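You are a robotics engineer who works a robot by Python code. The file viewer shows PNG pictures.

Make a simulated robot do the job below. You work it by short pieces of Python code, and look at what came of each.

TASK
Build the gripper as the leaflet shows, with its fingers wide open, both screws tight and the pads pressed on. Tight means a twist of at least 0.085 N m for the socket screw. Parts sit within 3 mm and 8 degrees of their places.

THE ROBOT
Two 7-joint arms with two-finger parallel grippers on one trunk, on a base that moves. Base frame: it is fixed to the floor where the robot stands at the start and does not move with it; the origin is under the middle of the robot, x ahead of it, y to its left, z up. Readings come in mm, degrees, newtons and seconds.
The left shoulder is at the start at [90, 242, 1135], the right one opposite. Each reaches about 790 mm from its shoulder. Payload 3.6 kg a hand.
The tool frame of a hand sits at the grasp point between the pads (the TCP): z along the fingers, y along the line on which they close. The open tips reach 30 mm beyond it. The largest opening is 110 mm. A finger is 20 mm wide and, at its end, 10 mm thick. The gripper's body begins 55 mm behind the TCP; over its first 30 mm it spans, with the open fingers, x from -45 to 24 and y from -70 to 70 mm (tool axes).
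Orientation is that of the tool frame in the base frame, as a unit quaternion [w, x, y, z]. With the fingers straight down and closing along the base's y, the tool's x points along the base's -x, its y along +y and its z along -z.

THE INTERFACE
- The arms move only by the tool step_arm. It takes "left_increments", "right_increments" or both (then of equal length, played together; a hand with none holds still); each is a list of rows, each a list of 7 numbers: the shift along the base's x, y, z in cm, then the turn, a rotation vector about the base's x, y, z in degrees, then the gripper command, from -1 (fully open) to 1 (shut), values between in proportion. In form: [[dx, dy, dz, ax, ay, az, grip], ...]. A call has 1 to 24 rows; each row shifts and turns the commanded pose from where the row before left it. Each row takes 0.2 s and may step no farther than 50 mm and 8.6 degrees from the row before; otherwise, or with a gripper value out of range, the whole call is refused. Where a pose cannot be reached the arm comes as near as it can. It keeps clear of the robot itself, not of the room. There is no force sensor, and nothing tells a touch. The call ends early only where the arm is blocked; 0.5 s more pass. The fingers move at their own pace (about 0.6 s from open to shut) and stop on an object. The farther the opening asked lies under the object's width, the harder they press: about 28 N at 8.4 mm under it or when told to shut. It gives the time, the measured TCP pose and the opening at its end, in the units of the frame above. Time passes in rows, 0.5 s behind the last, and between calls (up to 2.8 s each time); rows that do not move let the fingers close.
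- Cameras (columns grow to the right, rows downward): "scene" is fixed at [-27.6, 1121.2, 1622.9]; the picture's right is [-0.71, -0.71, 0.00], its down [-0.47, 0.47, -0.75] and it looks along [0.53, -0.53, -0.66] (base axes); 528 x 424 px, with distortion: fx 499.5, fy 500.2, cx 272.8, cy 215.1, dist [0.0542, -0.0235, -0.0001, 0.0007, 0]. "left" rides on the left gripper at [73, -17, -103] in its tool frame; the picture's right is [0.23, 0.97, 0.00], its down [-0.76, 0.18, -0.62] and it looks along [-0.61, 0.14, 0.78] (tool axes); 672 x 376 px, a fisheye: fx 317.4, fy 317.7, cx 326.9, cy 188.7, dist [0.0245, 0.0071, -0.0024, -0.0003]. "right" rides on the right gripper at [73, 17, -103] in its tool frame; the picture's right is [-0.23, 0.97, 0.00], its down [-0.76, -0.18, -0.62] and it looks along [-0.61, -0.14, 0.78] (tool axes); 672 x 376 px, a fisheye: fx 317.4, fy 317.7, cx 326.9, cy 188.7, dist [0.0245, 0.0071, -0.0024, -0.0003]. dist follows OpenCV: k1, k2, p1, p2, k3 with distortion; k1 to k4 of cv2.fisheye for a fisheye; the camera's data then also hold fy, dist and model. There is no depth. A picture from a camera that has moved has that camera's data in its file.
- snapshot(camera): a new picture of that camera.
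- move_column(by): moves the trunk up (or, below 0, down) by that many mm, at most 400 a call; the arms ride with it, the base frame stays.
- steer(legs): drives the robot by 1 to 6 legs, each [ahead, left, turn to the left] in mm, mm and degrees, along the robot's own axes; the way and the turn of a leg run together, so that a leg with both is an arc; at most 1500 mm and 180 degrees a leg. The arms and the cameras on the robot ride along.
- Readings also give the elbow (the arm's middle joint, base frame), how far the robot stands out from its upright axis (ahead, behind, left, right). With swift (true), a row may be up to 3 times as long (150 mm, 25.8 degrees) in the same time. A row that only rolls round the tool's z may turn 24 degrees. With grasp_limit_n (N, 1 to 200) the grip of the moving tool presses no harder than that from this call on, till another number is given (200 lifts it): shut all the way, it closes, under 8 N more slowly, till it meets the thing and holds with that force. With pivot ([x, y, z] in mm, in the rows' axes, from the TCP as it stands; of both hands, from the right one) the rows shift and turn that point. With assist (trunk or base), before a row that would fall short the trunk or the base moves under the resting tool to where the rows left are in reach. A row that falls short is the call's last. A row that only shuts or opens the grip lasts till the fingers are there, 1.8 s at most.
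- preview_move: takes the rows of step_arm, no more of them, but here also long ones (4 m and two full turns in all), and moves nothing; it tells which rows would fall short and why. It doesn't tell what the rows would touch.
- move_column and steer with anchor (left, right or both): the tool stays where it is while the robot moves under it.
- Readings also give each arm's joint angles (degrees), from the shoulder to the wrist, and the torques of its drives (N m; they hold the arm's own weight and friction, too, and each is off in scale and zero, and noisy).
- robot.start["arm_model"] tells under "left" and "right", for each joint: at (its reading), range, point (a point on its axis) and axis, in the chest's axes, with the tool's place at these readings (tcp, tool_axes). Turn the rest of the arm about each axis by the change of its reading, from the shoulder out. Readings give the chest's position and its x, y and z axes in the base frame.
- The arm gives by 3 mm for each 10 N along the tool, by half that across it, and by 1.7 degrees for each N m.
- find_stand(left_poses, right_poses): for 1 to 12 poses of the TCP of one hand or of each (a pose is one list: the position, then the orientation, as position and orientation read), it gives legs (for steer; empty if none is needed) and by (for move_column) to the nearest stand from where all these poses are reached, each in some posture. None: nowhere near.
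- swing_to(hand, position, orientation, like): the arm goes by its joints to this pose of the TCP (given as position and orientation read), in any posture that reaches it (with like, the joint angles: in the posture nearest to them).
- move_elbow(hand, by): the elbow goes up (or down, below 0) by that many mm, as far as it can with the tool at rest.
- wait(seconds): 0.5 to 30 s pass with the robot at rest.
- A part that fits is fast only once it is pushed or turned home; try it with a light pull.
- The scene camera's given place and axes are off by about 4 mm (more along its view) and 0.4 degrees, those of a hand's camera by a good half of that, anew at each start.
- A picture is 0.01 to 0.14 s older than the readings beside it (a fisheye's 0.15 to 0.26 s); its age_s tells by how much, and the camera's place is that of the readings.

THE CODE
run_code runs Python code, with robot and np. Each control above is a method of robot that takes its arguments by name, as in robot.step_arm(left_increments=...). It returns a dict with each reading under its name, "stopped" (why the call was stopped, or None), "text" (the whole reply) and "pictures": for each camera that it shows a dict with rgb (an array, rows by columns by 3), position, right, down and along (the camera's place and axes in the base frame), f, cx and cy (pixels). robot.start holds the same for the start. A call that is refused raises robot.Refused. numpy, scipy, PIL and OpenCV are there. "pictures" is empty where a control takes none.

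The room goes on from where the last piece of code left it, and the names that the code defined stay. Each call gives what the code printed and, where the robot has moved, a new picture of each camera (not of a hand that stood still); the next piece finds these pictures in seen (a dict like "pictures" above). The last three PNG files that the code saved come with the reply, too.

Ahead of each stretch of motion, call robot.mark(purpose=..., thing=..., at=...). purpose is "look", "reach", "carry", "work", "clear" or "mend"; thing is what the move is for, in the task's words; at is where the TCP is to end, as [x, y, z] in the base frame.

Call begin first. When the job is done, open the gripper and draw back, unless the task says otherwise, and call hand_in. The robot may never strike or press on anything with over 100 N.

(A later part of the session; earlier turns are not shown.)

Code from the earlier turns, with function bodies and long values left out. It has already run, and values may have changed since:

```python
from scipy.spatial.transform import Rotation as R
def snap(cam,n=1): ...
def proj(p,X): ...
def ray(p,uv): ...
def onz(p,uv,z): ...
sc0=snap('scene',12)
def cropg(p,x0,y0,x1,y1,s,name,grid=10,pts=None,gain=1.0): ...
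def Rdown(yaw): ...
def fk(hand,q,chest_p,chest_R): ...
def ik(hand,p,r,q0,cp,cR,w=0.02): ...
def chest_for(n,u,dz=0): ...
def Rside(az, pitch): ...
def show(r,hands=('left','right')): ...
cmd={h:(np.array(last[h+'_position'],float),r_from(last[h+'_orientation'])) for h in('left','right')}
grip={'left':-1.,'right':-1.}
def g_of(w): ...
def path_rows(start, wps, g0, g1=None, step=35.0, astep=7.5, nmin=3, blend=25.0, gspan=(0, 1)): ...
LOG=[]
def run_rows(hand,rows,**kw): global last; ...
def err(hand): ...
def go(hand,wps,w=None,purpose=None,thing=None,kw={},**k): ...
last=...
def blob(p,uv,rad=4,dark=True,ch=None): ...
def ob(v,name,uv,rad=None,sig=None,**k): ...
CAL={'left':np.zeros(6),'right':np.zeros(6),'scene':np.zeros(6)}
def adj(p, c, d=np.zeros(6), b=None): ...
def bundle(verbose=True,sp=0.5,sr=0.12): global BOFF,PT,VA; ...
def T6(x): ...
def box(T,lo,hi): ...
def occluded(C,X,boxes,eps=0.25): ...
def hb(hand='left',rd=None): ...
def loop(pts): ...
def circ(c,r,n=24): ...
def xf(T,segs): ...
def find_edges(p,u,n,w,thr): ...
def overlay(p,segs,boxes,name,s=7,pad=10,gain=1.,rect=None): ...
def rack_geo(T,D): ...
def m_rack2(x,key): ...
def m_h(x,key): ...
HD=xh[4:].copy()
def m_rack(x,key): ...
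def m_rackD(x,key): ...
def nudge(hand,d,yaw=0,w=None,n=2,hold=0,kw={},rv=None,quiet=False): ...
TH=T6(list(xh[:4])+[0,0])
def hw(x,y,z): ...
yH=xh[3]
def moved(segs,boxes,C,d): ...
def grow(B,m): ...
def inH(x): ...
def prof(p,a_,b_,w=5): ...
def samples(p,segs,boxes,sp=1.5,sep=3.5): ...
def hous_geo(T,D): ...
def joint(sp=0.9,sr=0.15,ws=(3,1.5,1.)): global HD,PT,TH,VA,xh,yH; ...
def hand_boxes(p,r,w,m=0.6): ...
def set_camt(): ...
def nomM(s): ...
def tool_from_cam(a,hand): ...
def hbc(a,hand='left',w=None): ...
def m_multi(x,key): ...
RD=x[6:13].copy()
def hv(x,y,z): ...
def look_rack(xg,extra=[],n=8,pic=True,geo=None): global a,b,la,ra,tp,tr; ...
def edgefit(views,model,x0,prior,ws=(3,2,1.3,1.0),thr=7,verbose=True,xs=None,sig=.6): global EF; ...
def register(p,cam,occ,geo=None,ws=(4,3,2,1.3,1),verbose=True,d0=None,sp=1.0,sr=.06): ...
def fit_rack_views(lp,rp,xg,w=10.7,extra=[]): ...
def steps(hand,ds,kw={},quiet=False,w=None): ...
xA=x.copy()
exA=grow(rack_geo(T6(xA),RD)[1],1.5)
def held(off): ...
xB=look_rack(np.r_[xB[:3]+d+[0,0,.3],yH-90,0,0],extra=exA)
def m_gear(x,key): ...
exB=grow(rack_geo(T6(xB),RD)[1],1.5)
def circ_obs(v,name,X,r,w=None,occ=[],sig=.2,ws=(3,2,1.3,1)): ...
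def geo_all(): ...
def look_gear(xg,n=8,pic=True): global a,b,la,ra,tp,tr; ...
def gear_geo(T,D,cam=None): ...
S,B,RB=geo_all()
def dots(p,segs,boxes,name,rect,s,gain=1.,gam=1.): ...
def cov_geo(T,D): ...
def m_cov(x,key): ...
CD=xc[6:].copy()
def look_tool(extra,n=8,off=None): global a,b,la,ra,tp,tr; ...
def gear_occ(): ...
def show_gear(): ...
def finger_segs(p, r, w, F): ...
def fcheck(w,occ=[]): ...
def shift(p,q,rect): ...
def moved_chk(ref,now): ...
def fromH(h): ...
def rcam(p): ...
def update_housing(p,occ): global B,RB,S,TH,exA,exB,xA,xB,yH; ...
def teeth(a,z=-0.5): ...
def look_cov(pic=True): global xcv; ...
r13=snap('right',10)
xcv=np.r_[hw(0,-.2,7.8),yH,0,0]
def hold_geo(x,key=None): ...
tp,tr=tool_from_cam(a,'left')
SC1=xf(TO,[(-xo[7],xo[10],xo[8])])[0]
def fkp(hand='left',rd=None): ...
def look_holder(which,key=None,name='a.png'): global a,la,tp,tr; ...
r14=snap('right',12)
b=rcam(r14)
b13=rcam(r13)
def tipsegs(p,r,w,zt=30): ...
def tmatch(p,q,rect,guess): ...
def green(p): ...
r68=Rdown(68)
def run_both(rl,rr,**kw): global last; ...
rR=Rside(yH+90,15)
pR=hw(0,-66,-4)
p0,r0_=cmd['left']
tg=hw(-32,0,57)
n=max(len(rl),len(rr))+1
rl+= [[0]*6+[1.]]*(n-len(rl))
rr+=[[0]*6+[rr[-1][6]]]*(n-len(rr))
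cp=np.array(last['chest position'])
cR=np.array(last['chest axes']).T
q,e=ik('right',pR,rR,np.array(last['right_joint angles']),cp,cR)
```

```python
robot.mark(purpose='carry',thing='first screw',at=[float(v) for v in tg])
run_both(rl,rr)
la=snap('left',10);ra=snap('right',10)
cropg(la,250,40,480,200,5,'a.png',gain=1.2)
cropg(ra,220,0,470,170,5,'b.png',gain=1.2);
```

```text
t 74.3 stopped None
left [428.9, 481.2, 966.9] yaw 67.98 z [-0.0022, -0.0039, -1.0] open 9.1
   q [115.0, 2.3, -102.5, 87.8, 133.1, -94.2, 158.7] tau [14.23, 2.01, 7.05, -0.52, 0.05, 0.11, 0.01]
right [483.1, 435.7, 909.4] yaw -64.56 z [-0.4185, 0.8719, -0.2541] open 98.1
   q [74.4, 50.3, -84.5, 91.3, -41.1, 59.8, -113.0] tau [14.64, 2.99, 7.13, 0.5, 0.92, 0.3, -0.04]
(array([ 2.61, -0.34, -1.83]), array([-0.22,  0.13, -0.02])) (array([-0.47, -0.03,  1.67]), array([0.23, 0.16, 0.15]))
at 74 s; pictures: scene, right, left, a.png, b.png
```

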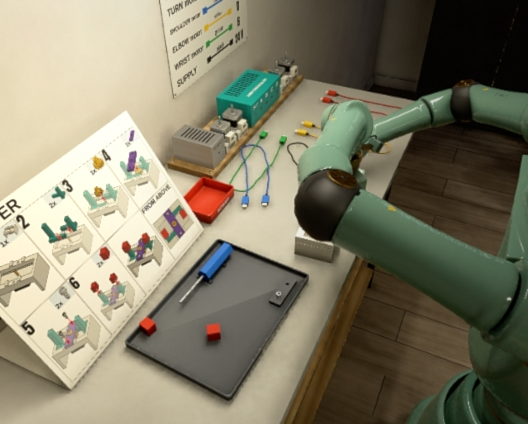

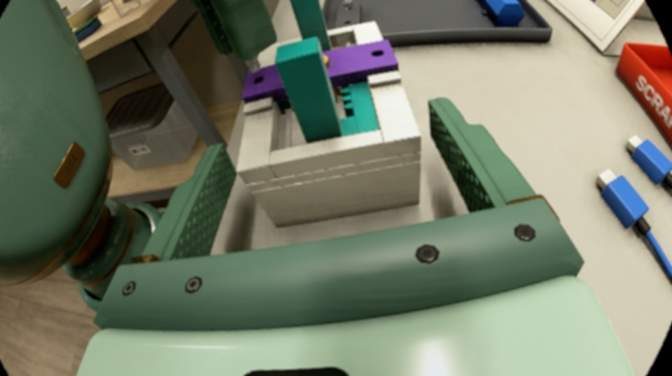

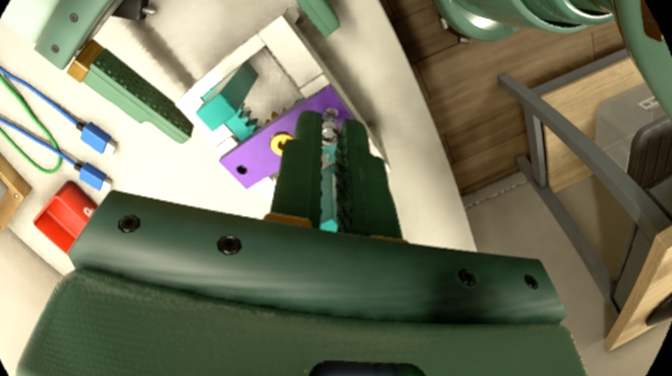

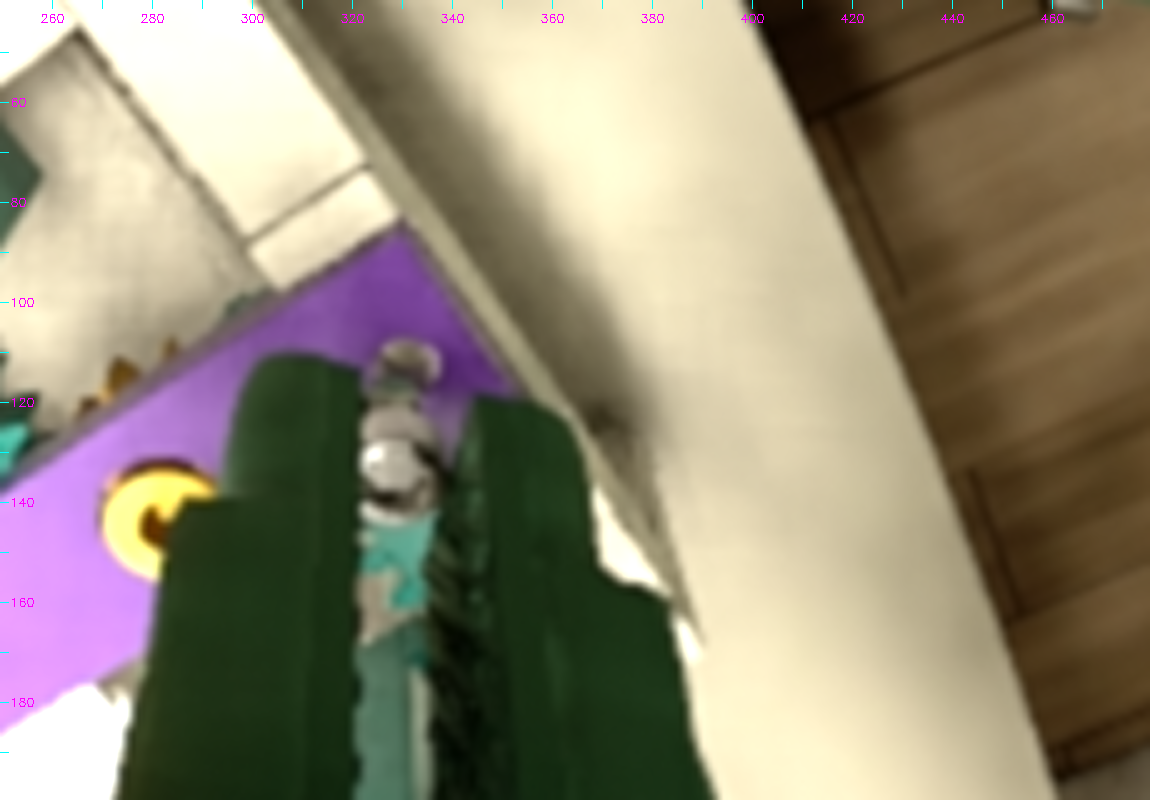

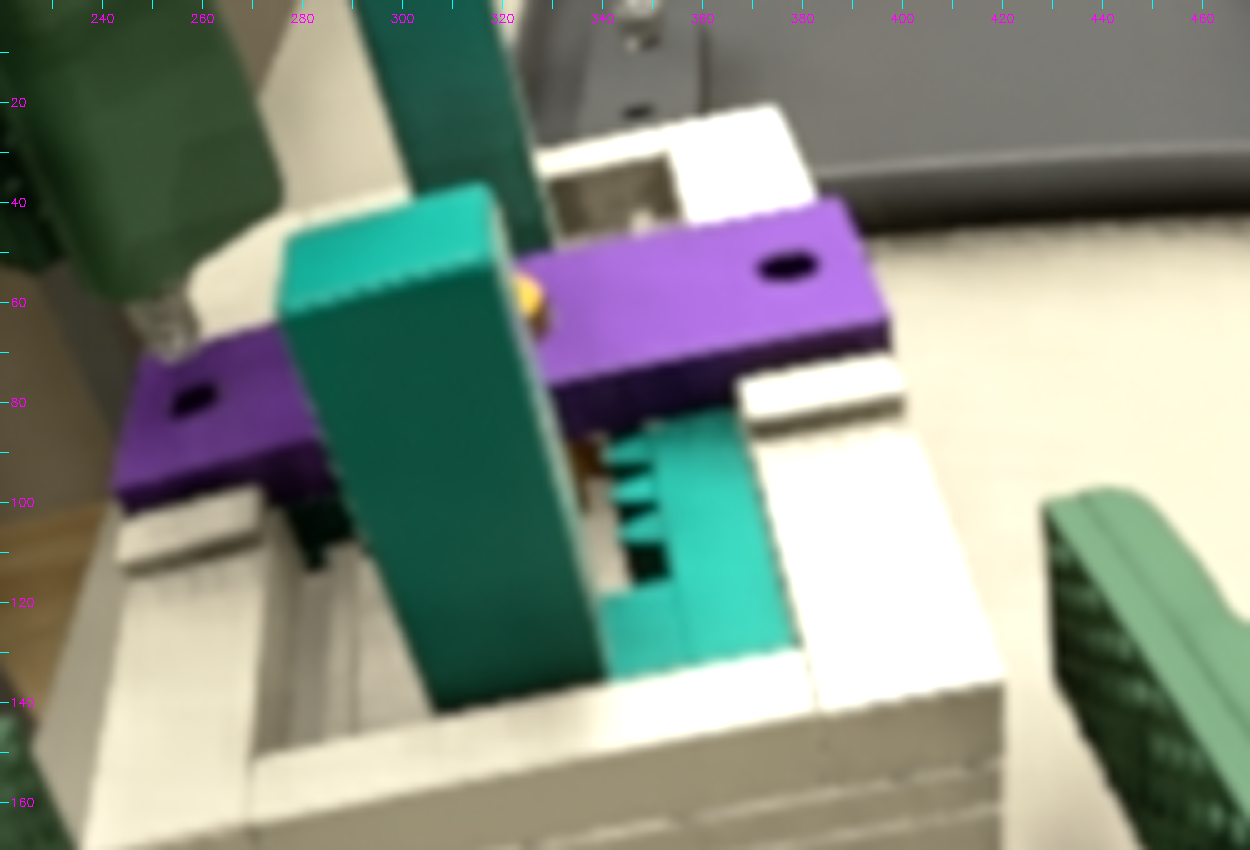

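```python
def exC(): return grow(cov_geo(T6(xcv),CD)[1],1.5)
a0,b0=adj(la,CAL['left']),adj(ra,CAL['right'])
occ=grow(hb(),2)+grow(hb('right'),2)+exA+exB+exC()
b=register(ra,'right',occ,ws=(8,6,4,3,2,1.3,1),sp=2,sr=.2)
a=register(la,'left',occ,ws=(6,4,3,2,1.3,1),sp=2,sr=.1)
pr,rr_=tool_from_cam(b,'right');print('right tcp in H',(pr-TH[0])@TH[1],'axes',TH[1].T@rr_.as_matrix())
x=edgefit([(a,hbc(a)+B+RB),(b,hbc(a)+B+RB)],m_cov,xcv,[1,1,1,.5,.3,.3],ws=(3,2,1.3,1),thr=5);print(inH(x))
s_,b_=m_cov(x,None)
overlay(b,np.r_[S,s_],B+b_+RB+hbc(a),'b.png',6);overlay(a,np.r_[S,s_],B+b_+RB+hbc(a),'a.png',6);
```

```text
reg right [-0.54  0.13 -0.91 -0.17  0.09  0.07] [382] 0.13
reg left [ 0.33  1.18  1.69 -0.01 -0.01 -0.03] [138] 0.13
right tcp in H [ -1.62 -64.61  -2.54] axes [[ 0.    1.   -0.01]
 [ 0.26  0.    0.97]
 [ 0.97 -0.   -0.26]]
n [227, 220] mad px 0.24 
 x [455.51 495.16 919.55  25.11  -0.08  -0.26] 
 sd [0.05 0.05 0.05 0.11 0.1  0.14]
[ 0.24 -0.28  7.82 -0.38 -0.08 -0.26]
at 74 s; pictures: b.png, a.png
```

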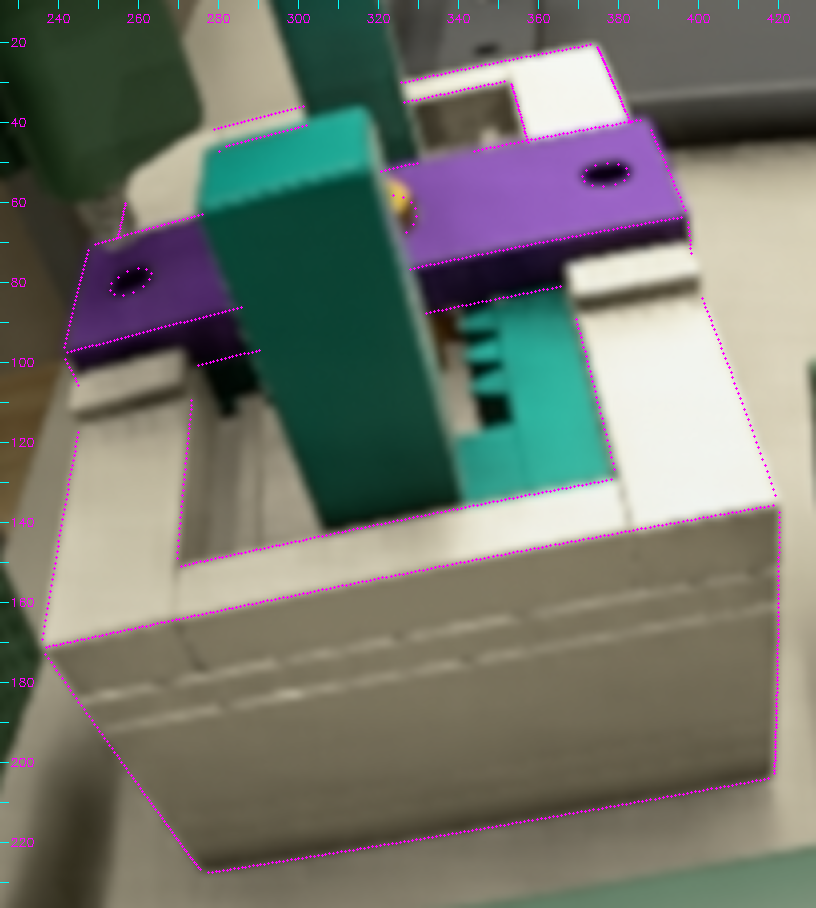

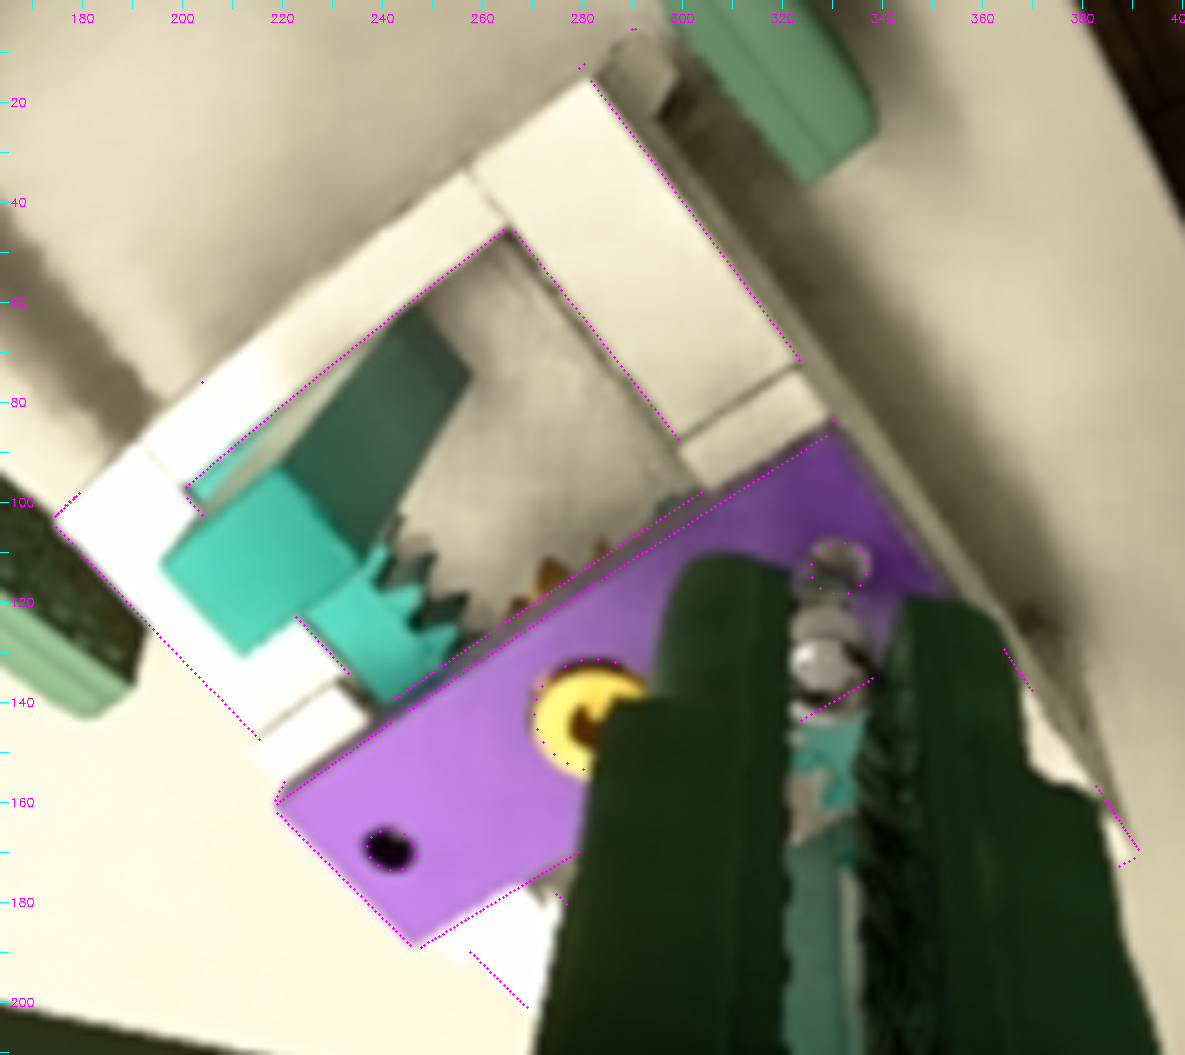

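```python
xcv=x.copy();hC=inH(xcv)
print((onz(a,[(325.5,36.5),(190.5,136.5)],TH[0][2]-0.5)-TH[0])@TH[1])
robot.mark(purpose='reach',thing='housing',at=[float(v) for v in cmd['right'][0]])
g=grip['right']
run_rows('right',[[*(hv(1.3,0,0)/10),0,0,0,g_of(88)],[0,0,0,0,0,0,1.],[0,0,0,0,0,0,1.]],grasp_limit_n=20)
show(last)
la=snap('left',10);ra=snap('right',10)
a0,b0=adj(la,CAL['left']),adj(ra,CAL['right'])
occ=grow(hb(),2)+grow(hb('right'),1)+exA+exB+exC()
b=register(ra,'right',occ,ws=(8,6,4,3,2,1.3,1),sp=2,sr=.3)
a=register(la,'left',occ,ws=(6,4,3,2,1.3,1),sp=2,sr=.2)
pr,rr_=tool_from_cam(b,'right');print('right tcp in H',(pr-TH[0])@TH[1])
```

```text
[[-51.41 -34.2   -0.5 ]
 [ 48.08 -34.47  -0.5 ]]
t 75.7 stopped None
left [427.7, 482.8, 967.8] yaw 68.08 z [-0.0011, -0.0056, -1.0] open 9.1
   q [115.0, 2.5, -102.5, 87.9, 133.0, -94.2, 158.6] tau [13.63, 1.49, 7.12, -0.82, 0.08, 0.05, -0.03]
right [483.2, 436.2, 910.9] yaw -64.22 z [-0.4181, 0.8715, -0.2564] open 80.0
   q [74.6, 50.0, -84.5, 90.9, -41.3, 60.0, -113.0] tau [14.18, 2.98, 6.61, -0.31, 0.57, -0.07, -0.01]
reg right [ 0.34  0.7  -1.09 -0.1   0.18  0.14] [318] 0.13
reg left [ 0.22  0.74 -1.55 -0.01  0.03  0.03] [85] 0.12
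right tcp in H [ -0.86 -64.24  -2.56]
at 76 s; pictures: scene, right
```

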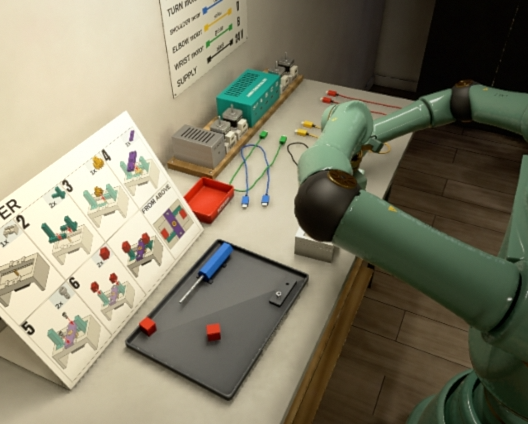

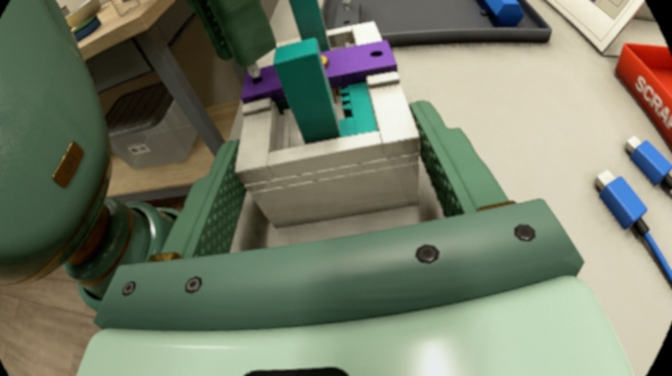

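```python
bH=b;rH=ra
hole=xf(T6(xcv),[(-CD[3],0,0),(CD[3],0,0)]);print((hole-TH[0])@TH[1])
tp,tr=tool_from_cam(a,'left');print('tcp H',(tp-TH[0])@TH[1],'fk',(fkp()-TH[0])@TH[1])
def screw_geo(P,cam,Q=np.eye(3),hr=4.8,hh=5.3,sr=2.5,L=16.7):
    T=(np.array(P,float),Q);S=circ((0,0,0),hr,16)+circ((0,0,-hh),hr,16)+circ((0,0,-L),sr,12)
    c=(cam-T[0])@Q;t=np.arctan2(c[1],c[0])
    for s in(1,-1):
        q=np.array([np.cos(t+s*1.54),np.sin(t+s*1.54),0]);S+=[(q*hr,q*hr+[0,0,-hh]),(q*sr+[0,0,-hh],q*sr+[0,0,-L])]
    return xf(T,S)
P=tp+tr.apply([0,0,26])
s_,b_=m_cov(xcv,None)
dots(b,np.r_[screw_geo(P,b['position']),s_],[],'b.png',(225,35,285,100),16,gam=.7)
dots(a,np.r_[screw_geo(P,a['position']),s_],[],'a.png',(305,95,355,155),18,gam=.8)
cropg(ra,225,35,285,100,16,'c.png',gain=1.3);
```

```text
[[-31.92  -0.06   7.78]
 [ 32.41  -0.49   7.87]]
tcp H [-30.8    0.67  54.64] fk [-31.1   -0.48  57.32]
at 76 s; pictures: b.png, a.png, c.png
```

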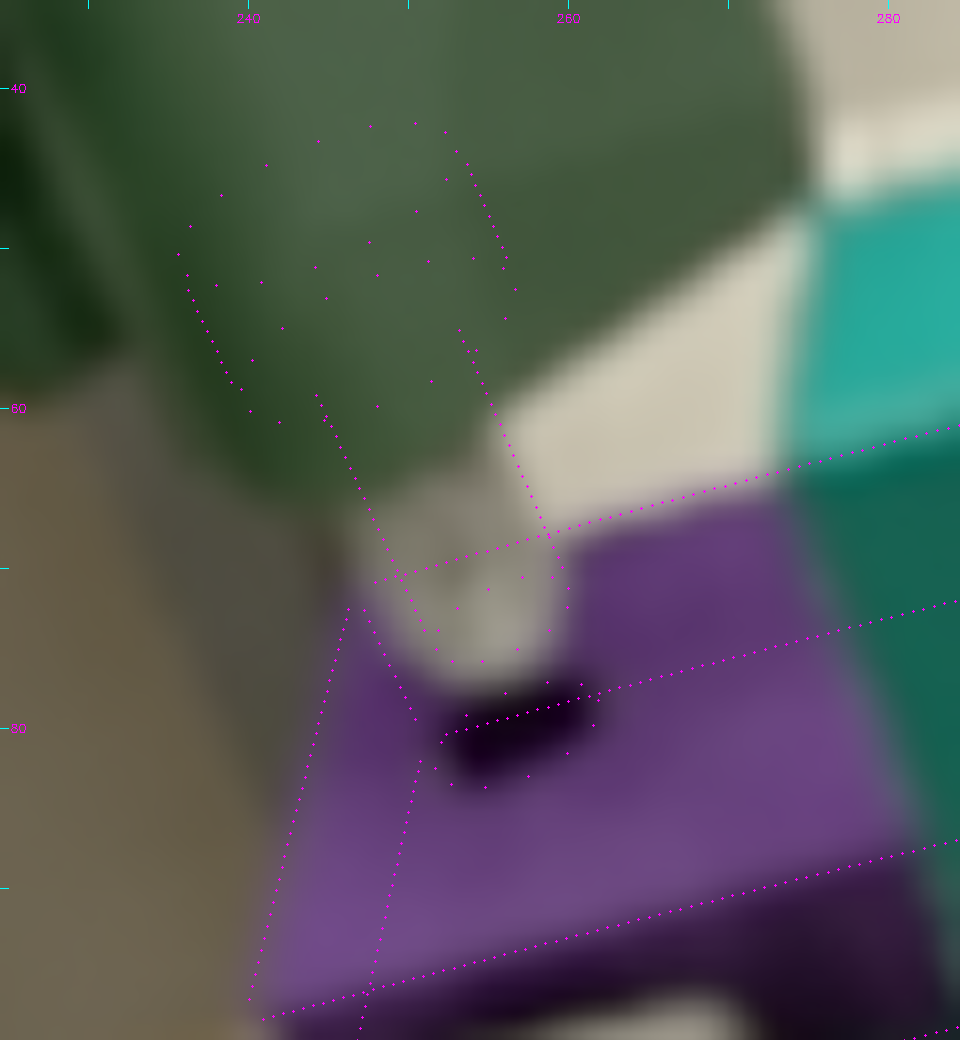

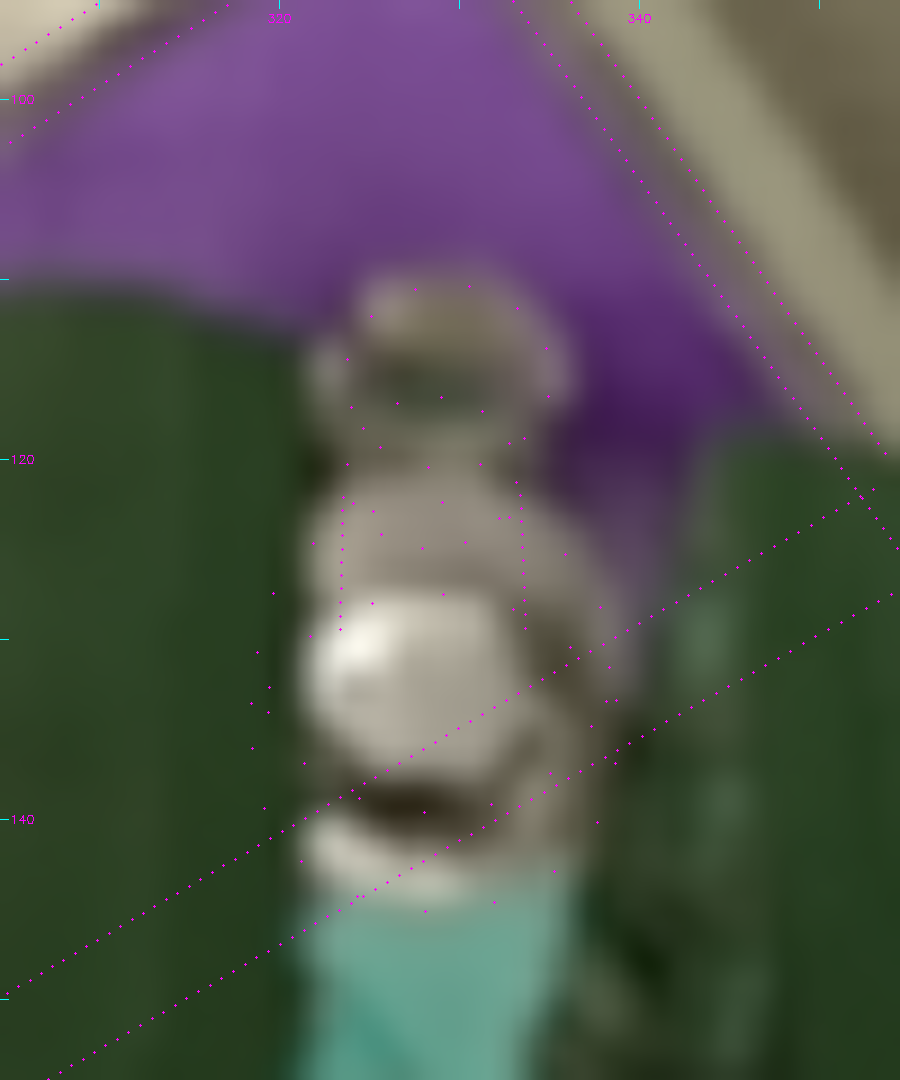

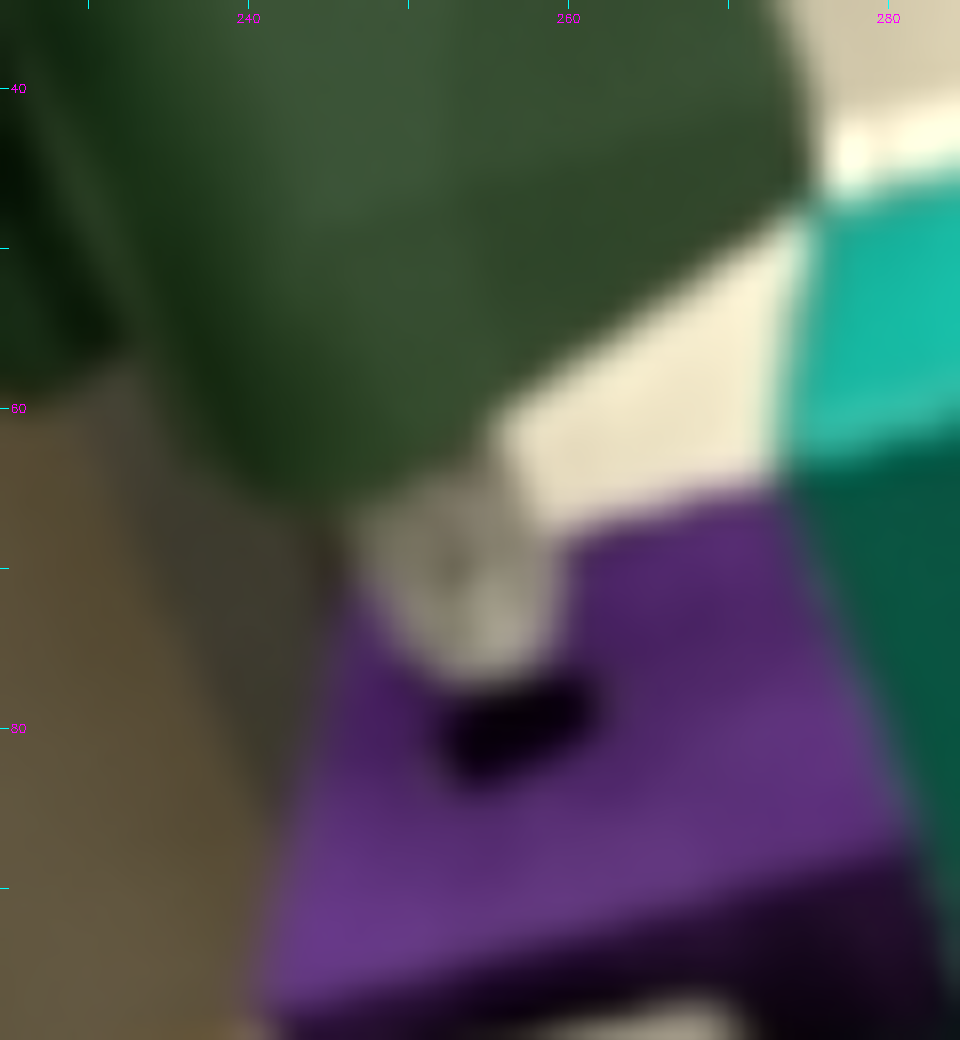

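```python
def asm_geo():
    S,B=hous_geo(TH,HD);s_,b_=cov_geo(T6(xcv),CD);SS=[S,s_];BB=B+b_
    for xx in(xA,xB):
        s1,b1=rack_geo(T6(xx),RD);SS.append(s1[:8]);BB+=b1
    return np.concatenate(SS),BB+[box(TH,(-8,-8,7),(8,8,11))]
def look2(n=10,sp=1.5):
    global la,ra,a,b,tp,tr
    la=snap('left',n);ra=snap('right',n);G=asm_geo()
    a0=adj(la,CAL['left']);t0_,_=tool_from_cam(a0,'left');d0=np.r_[fkp()+[0,0,-1.8]-t0_,0,0,0]*.6
    occ=grow(hb(),2.5)+grow(hb('right'),1.5)+[box((np.array(last['left_position']),np.eye(3)),(-6,-6,-48),(6,6,-20))]
    a=register(la,'left',occ,geo=G,ws=(5,3,2,1.3,1),sp=sp,sr=.15,d0=d0)
    q=dict(ra);q.update({k:bH[k] for k in('position','right','down','along')});b=q
    print('housing in right cam',shift(rH,ra,(260,160,425,215)))
    tp,tr=tool_from_cam(a,'left');print('tcp H',(tp-TH[0])@TH[1],'fk',(fkp()-TH[0])@TH[1],'cmd',(cmd['left'][0]-TH[0])@TH[1])
for nm,xx in(('A',xA),('B',xB)):
    x=edgefit([(a,hbc(a)+B+exC()),(b,hbc(a)+B+exC()+(exA if nm=='B' else []))],m_rack,xx,[.5,1,.5,.3,.2,.2],verbose=False);print(nm,inH(x),EF['n'])
    if nm=='A': xA=x;hA=inH(x)
    else: xB=x;hB=inH(x)
look2()
def screw_from(uvL,uvR,uvTip=None):
    v=ray(a,uvL)[0];vr=ray(b,uvR)[0];up=-tr.as_matrix()[:,2];n=np.cross(vr,up)
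    t=((b['position']-a['position'])@n)/(v@n);P=a['position']+t*v
    print('head top H',(P-TH[0])@TH[1],'in tool',tr.inv().apply(P-tp))
    if uvTip is not None:
        zs=np.arange(0,25,.05);e=np.linalg.norm(proj(b,P-zs[:,None]*up)-uvTip,axis=1);print('length',zs[e.argmin()],e.min(),'tip H',(P-zs[e.argmin()]*up-TH[0])@TH[1])
    return P
P=screw_from((328.7,135.5),(252.2,67.5),(254.7,74.3))
G=asm_geo();overlay(a,G[0],G[1]+hbc(a),'a.png',6);
```

```text
A [  0.07 -42.16  41.43  89.19  -0.2   -0.72] [116, 195]
B [ -0.04  42.77  41.66 -89.83   0.39  -0.27] [22, 38]
reg left [ 0.78  0.79 -1.72  0.    0.21 -0.02] [401] 0.25
housing in right cam [-0.  0.  1.]
tcp H [-30.51   0.6   54.44] fk [-31.1   -0.48  57.32] cmd [-32.  -0.  57.]
head top H [-31.16  -0.15  28.98] in tool [ 0.79 -0.16 25.47]
length 17.05 0.45201512335889993 tip H [-31.28  -0.21  11.93]
at 76 s; pictures: a.png
```

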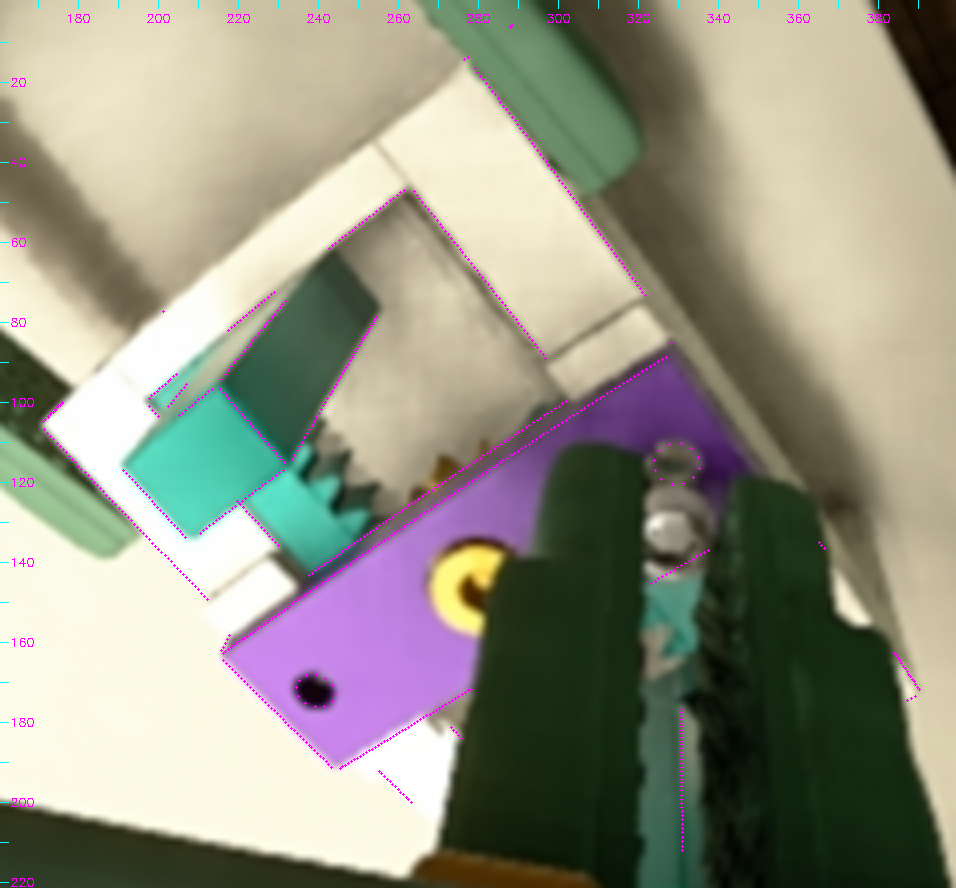

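```python
SOFF=np.array([.79,-.16,25.47]);STIP=SOFF+[0,0,17]
def show_screw(rect=(225,45,285,110),nm='b.png'):
    P=tp+tr.apply(SOFF);print('head',held(SOFF),'tip',held(STIP))
    s_,b_=m_cov(xcv,None)
    dots(b,np.r_[screw_geo(P,b['position'],sr=3,L=17),s_[12:36]],hbc(a),nm,rect,14,gam=.8)
d=steps('left',[hv(-.6,.1,-2.2),hv(0,0,-2.4),[0,0,0]])
look2();show_screw()
```

```text
t 76.4 stopped None
left [427.0, 482.2, 963.8] yaw 68.08 z [-0.0022, -0.0039, -1.0] open 9.1
   q [114.7, 2.4, -102.7, 88.0, 132.6, -93.9, 158.6] tau [13.49, 1.23, 7.07, -0.84, 0.05, 0.05, -0.03]
   err [ 1.3   0.83 -0.33] [-0.22  0.13  0.08]
reg left [-2.24  1.17  1.09 -0.04  0.22  0.03] [355] 0.25
housing in right cam [-0.01  0.03  1.  ]
tcp H [-31.43   1.13  52.08] fk [-31.78  -0.77  53.93] cmd [-32.6   0.1  52.4]
head [-32.11   0.38  26.61] tip [-32.26   0.31   9.62]
at 76 s; pictures: scene, left, b.png
```

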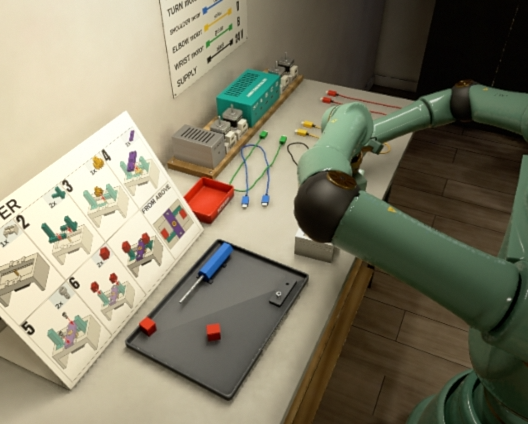

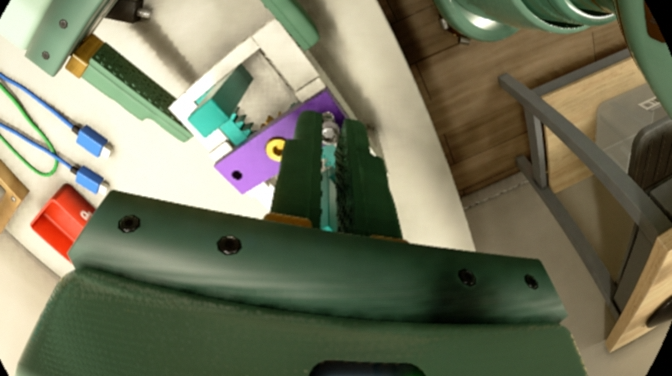

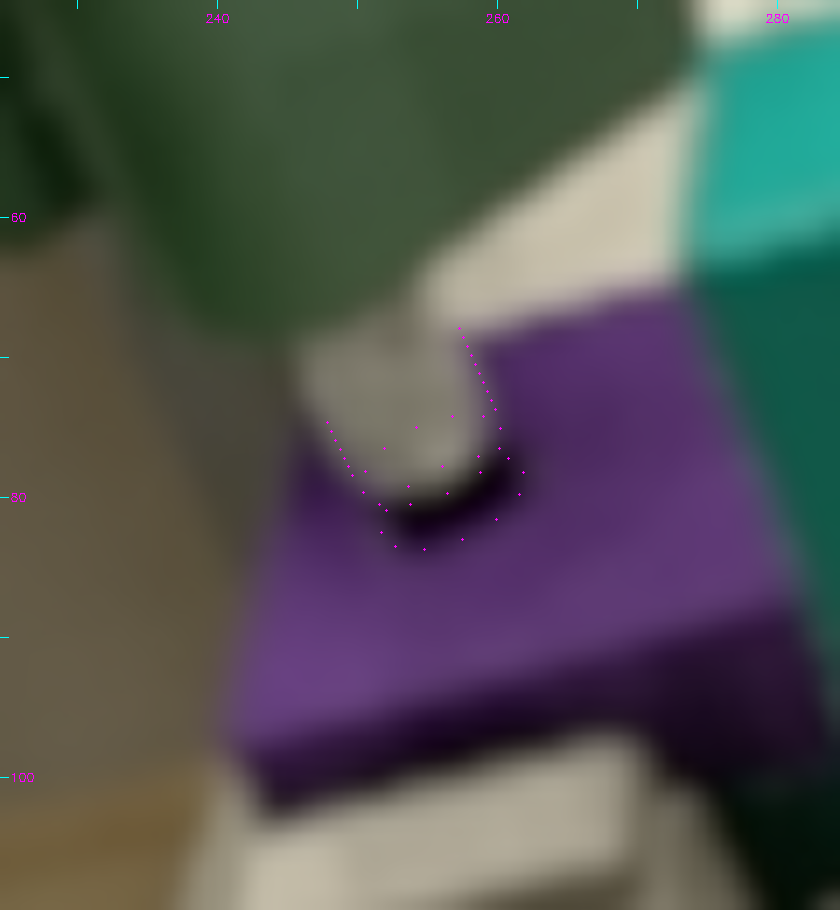

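```python
d=steps('left',[hv(.6,-.3,-.8),hv(0,0,-2),hv(0,0,-2),[0,0,0]])
look2();show_screw()
```

```text
t 77.3 stopped None
left [426.7, 482.7, 959.2] yaw 68.08 z [0.0006, -0.0044, -1.0] open 9.1
   q [114.1, 2.4, -103.0, 88.2, 131.7, -93.3, 158.6] tau [13.35, 1.95, 7.23, -0.39, 0.07, 0.12, -0.05]
   err [ 0.33  1.34 -0.13] [-0.25 -0.03  0.08]
reg left [ 0.42  0.11  1.09 -0.07  0.31 -0.01] [380] 0.24
housing in right cam [0.   0.01 1.  ]
tcp H [-31.14   0.1   46.93] fk [-32.07  -0.59  48.23] cmd [-32.   -0.2  47.6]
head [-31.8   -0.65  21.47] tip [-31.92  -0.71   4.47]
at 77 s; pictures: scene, left, b.png
```

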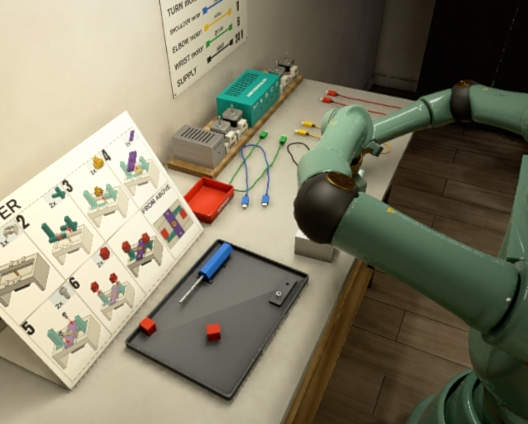

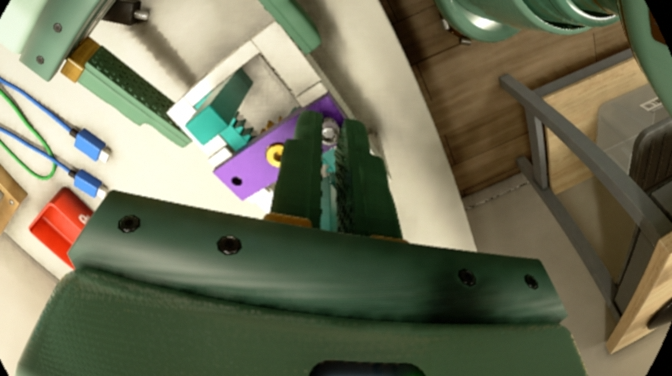

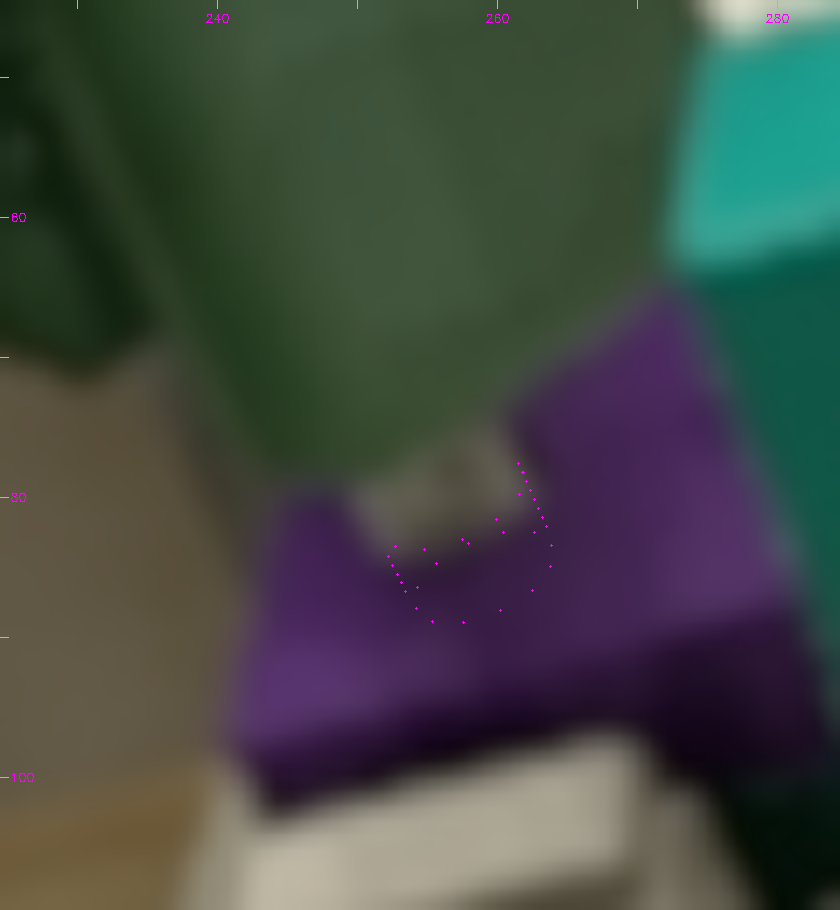

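```python
d=steps('left',[hv(0,.3,-2),hv(0,0.1,-2),hv(0,0,-1.8),[0,0,0]])
look2();show_screw()
```

```text
t 78.2 stopped None
left [427.6, 482.0, 956.1] yaw 68.08 z [0.0006, -0.0044, -1.0] open 9.1
   q [113.8, 2.3, -103.2, 88.1, 131.4, -93.0, 158.6] tau [11.79, 0.44, 5.53, 0.14, 0.17, 0.38, 0.01]
   err [1.4  0.28 2.57] [-0.25 -0.03  0.08]
reg left [ 0.56  1.72 -2.09 -0.24  0.4  -0.06] [349] 0.25
housing in right cam [-0.02  0.02  1.  ]
tcp H [-31.1    0.99  42.49] fk [-32.09  -0.89  45.5 ] cmd [-32.    0.2  41.8]
head [-31.86   0.23  17.03] tip [-32.05   0.17   0.03]
at 78 s; pictures: scene, left, b.png
```

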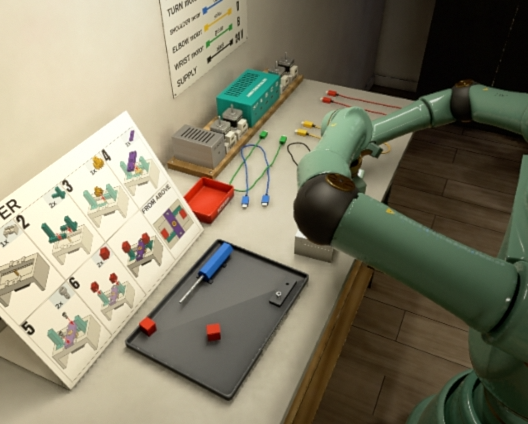

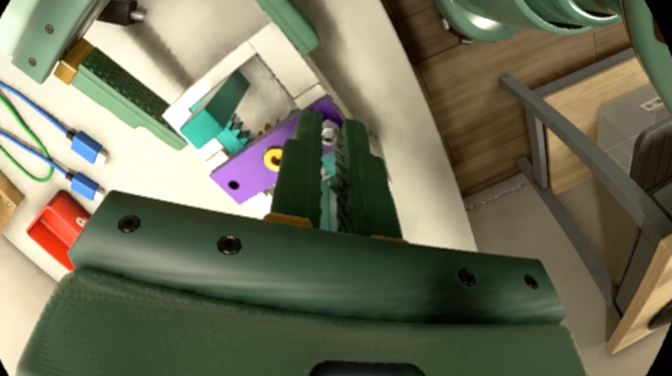

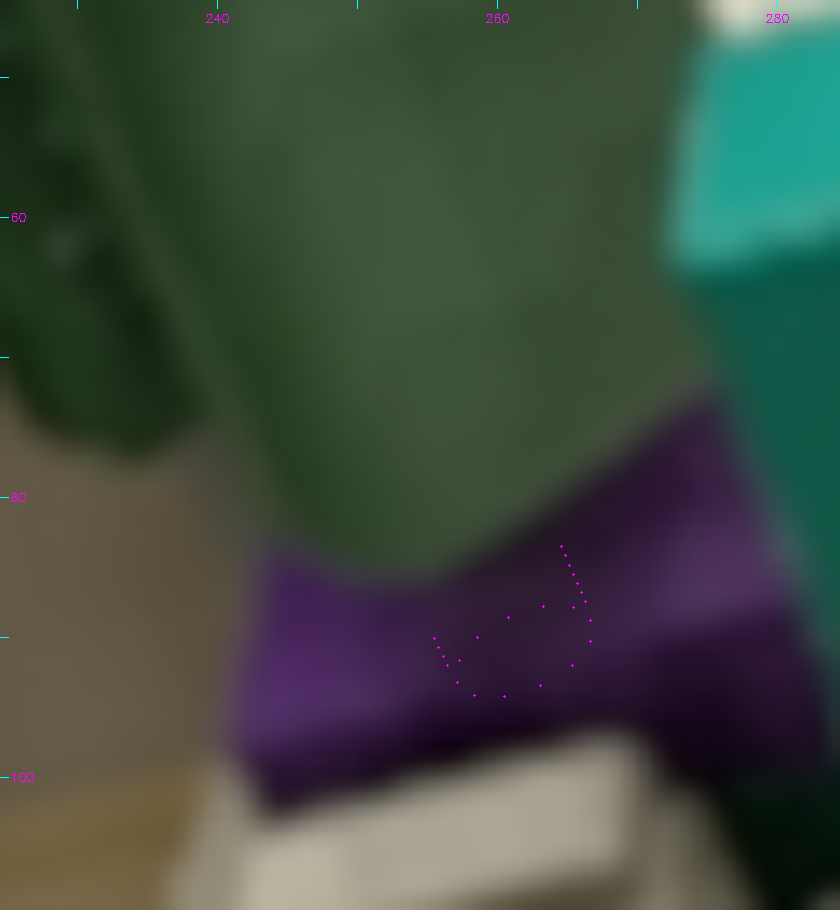

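```python
def roll(deg,hold=1,maxs=22.,pre=[],w=None):
    n=int(np.ceil(abs(deg)/maxs+.6));v=np.ones(n)
    if n>2: v[0]=v[-1]=.7
    v=v/v.sum()*deg;g=grip['left'] if w is None else g_of(w)
    rows=pre+[[0,0,0,0,0,float(x),g] for x in v]+[[0,0,0,0,0,0,g]]*hold
    run_rows('left',rows);show(last,('left',));print('   right tau',last['right_joint torques'],[l for l in last['text'].split('\n') if 'allow' in l])
robot.mark(purpose='work',thing='first screw',at=[float(v) for v in cmd['left'][0]])
roll(-133)
look2();print('head',held(SOFF))
cropg(ra,205,35,305,115,11,'b.png',gain=1.4);cropg(la,295,95,365,160,14,'a.png',gain=1.3);
```

```text
t 80.0 stopped None
left [427.9, 480.6, 956.1] yaw -64.84 z [0.0015, 0.0061, -1.0] open 9.1
   q [94.3, 2.4, -80.0, 88.2, 125.7, -123.9, 42.8] tau [11.07, -2.09, 5.74, 1.61, 0.18, 0.35, -0.07]
   right tau [12.99, 1.78, 6.93, 0.56, 0.76, 0.13, -0.08] ["left joints allow a turn about the tool's z of: [240.0, -180.0]"]
reg left [-1.17  0.42 -0.33  0.    0.06  0.33] [301] 0.48
housing in right cam [0.02 0.07 1.  ]
tcp H [-33.43   0.72  42.97] fk [-32.42  -1.35  43.14] cmd [-32.    0.2  41.8]
head [-33.52   1.62  17.51]
at 80 s; pictures: scene, left, b.png, a.png
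```

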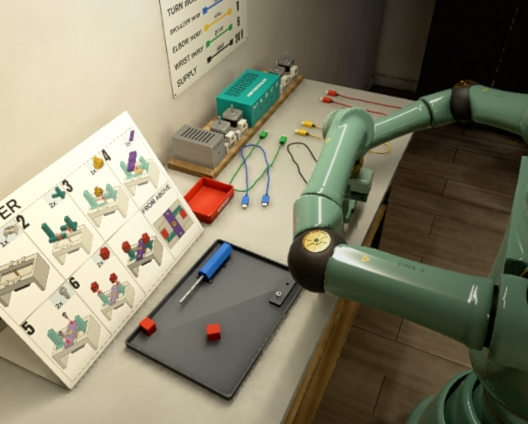

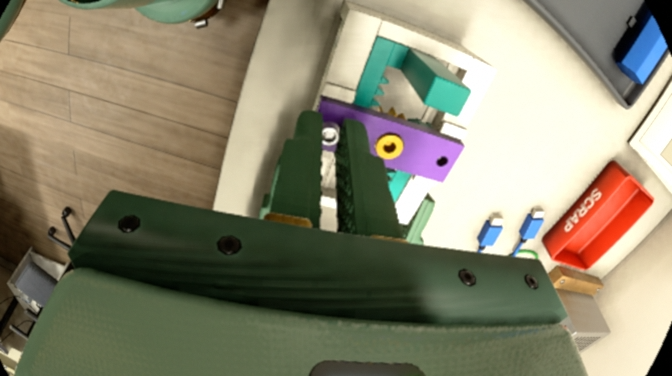

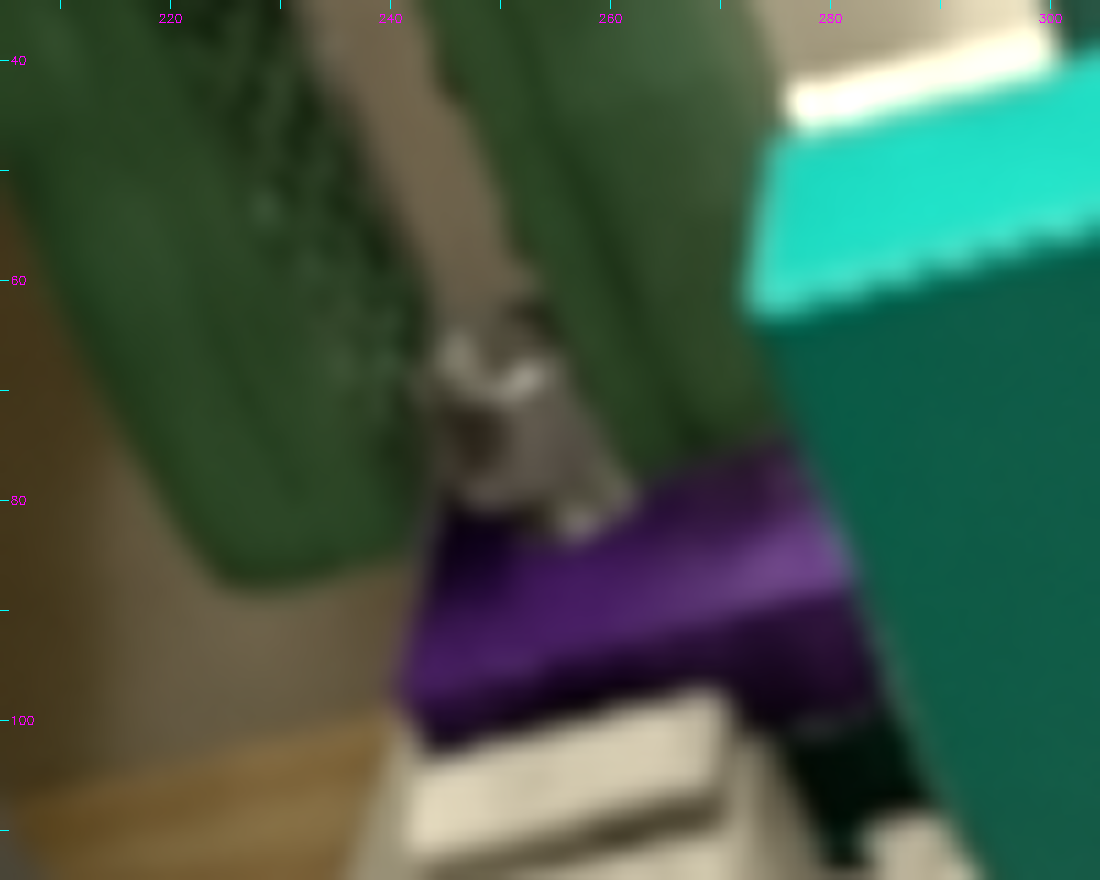

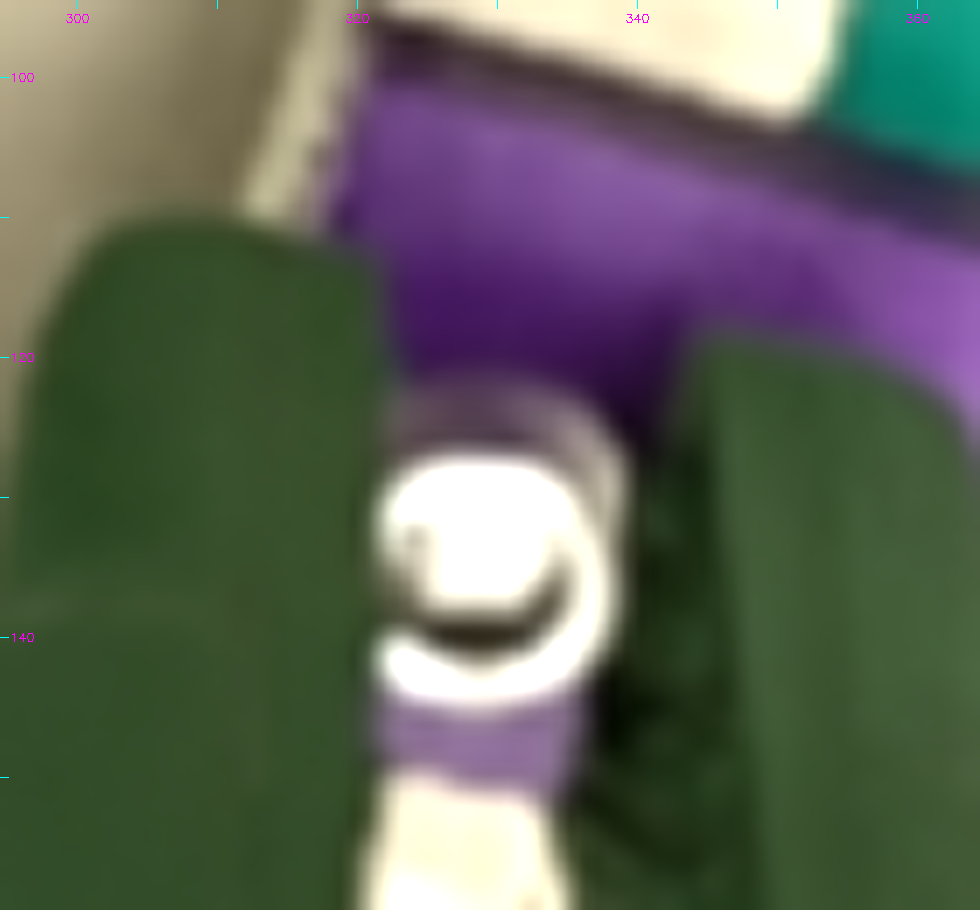

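```python
HX={1:np.array([-32.0,0.]),2:np.array([32.1,0.])}
def scr_overlay(k,z,dx=0,nm='b.png',pic=None):
    P=hw(HX[k][0]+dx,HX[k][1],z);u=proj(b,P)[0].astype(int)
    s_,b_=m_cov(xcv,None)
    dots(pic or b,screw_geo(P,b['position'],sr=3,L=z-7.8,hh=5.3),[],nm,(u[0]-28,max(u[1]-20,0),u[0]+32,u[1]+35),17,gam=.7)
scr_overlay(1,17.0)
G=asm_geo();overlay(a,G[0],G[1]+hbc(a),'a.png',6)
print([ (z,proj(b,hw(-32,0,z))[0]) for z in (13,15,17)])
```

```text
[(13, array([253.19,  72.69])), (15, array([251.83,  69.69])), (17, array([250.45,  66.65]))]
at 80 s; pictures: b.png, a.png
```

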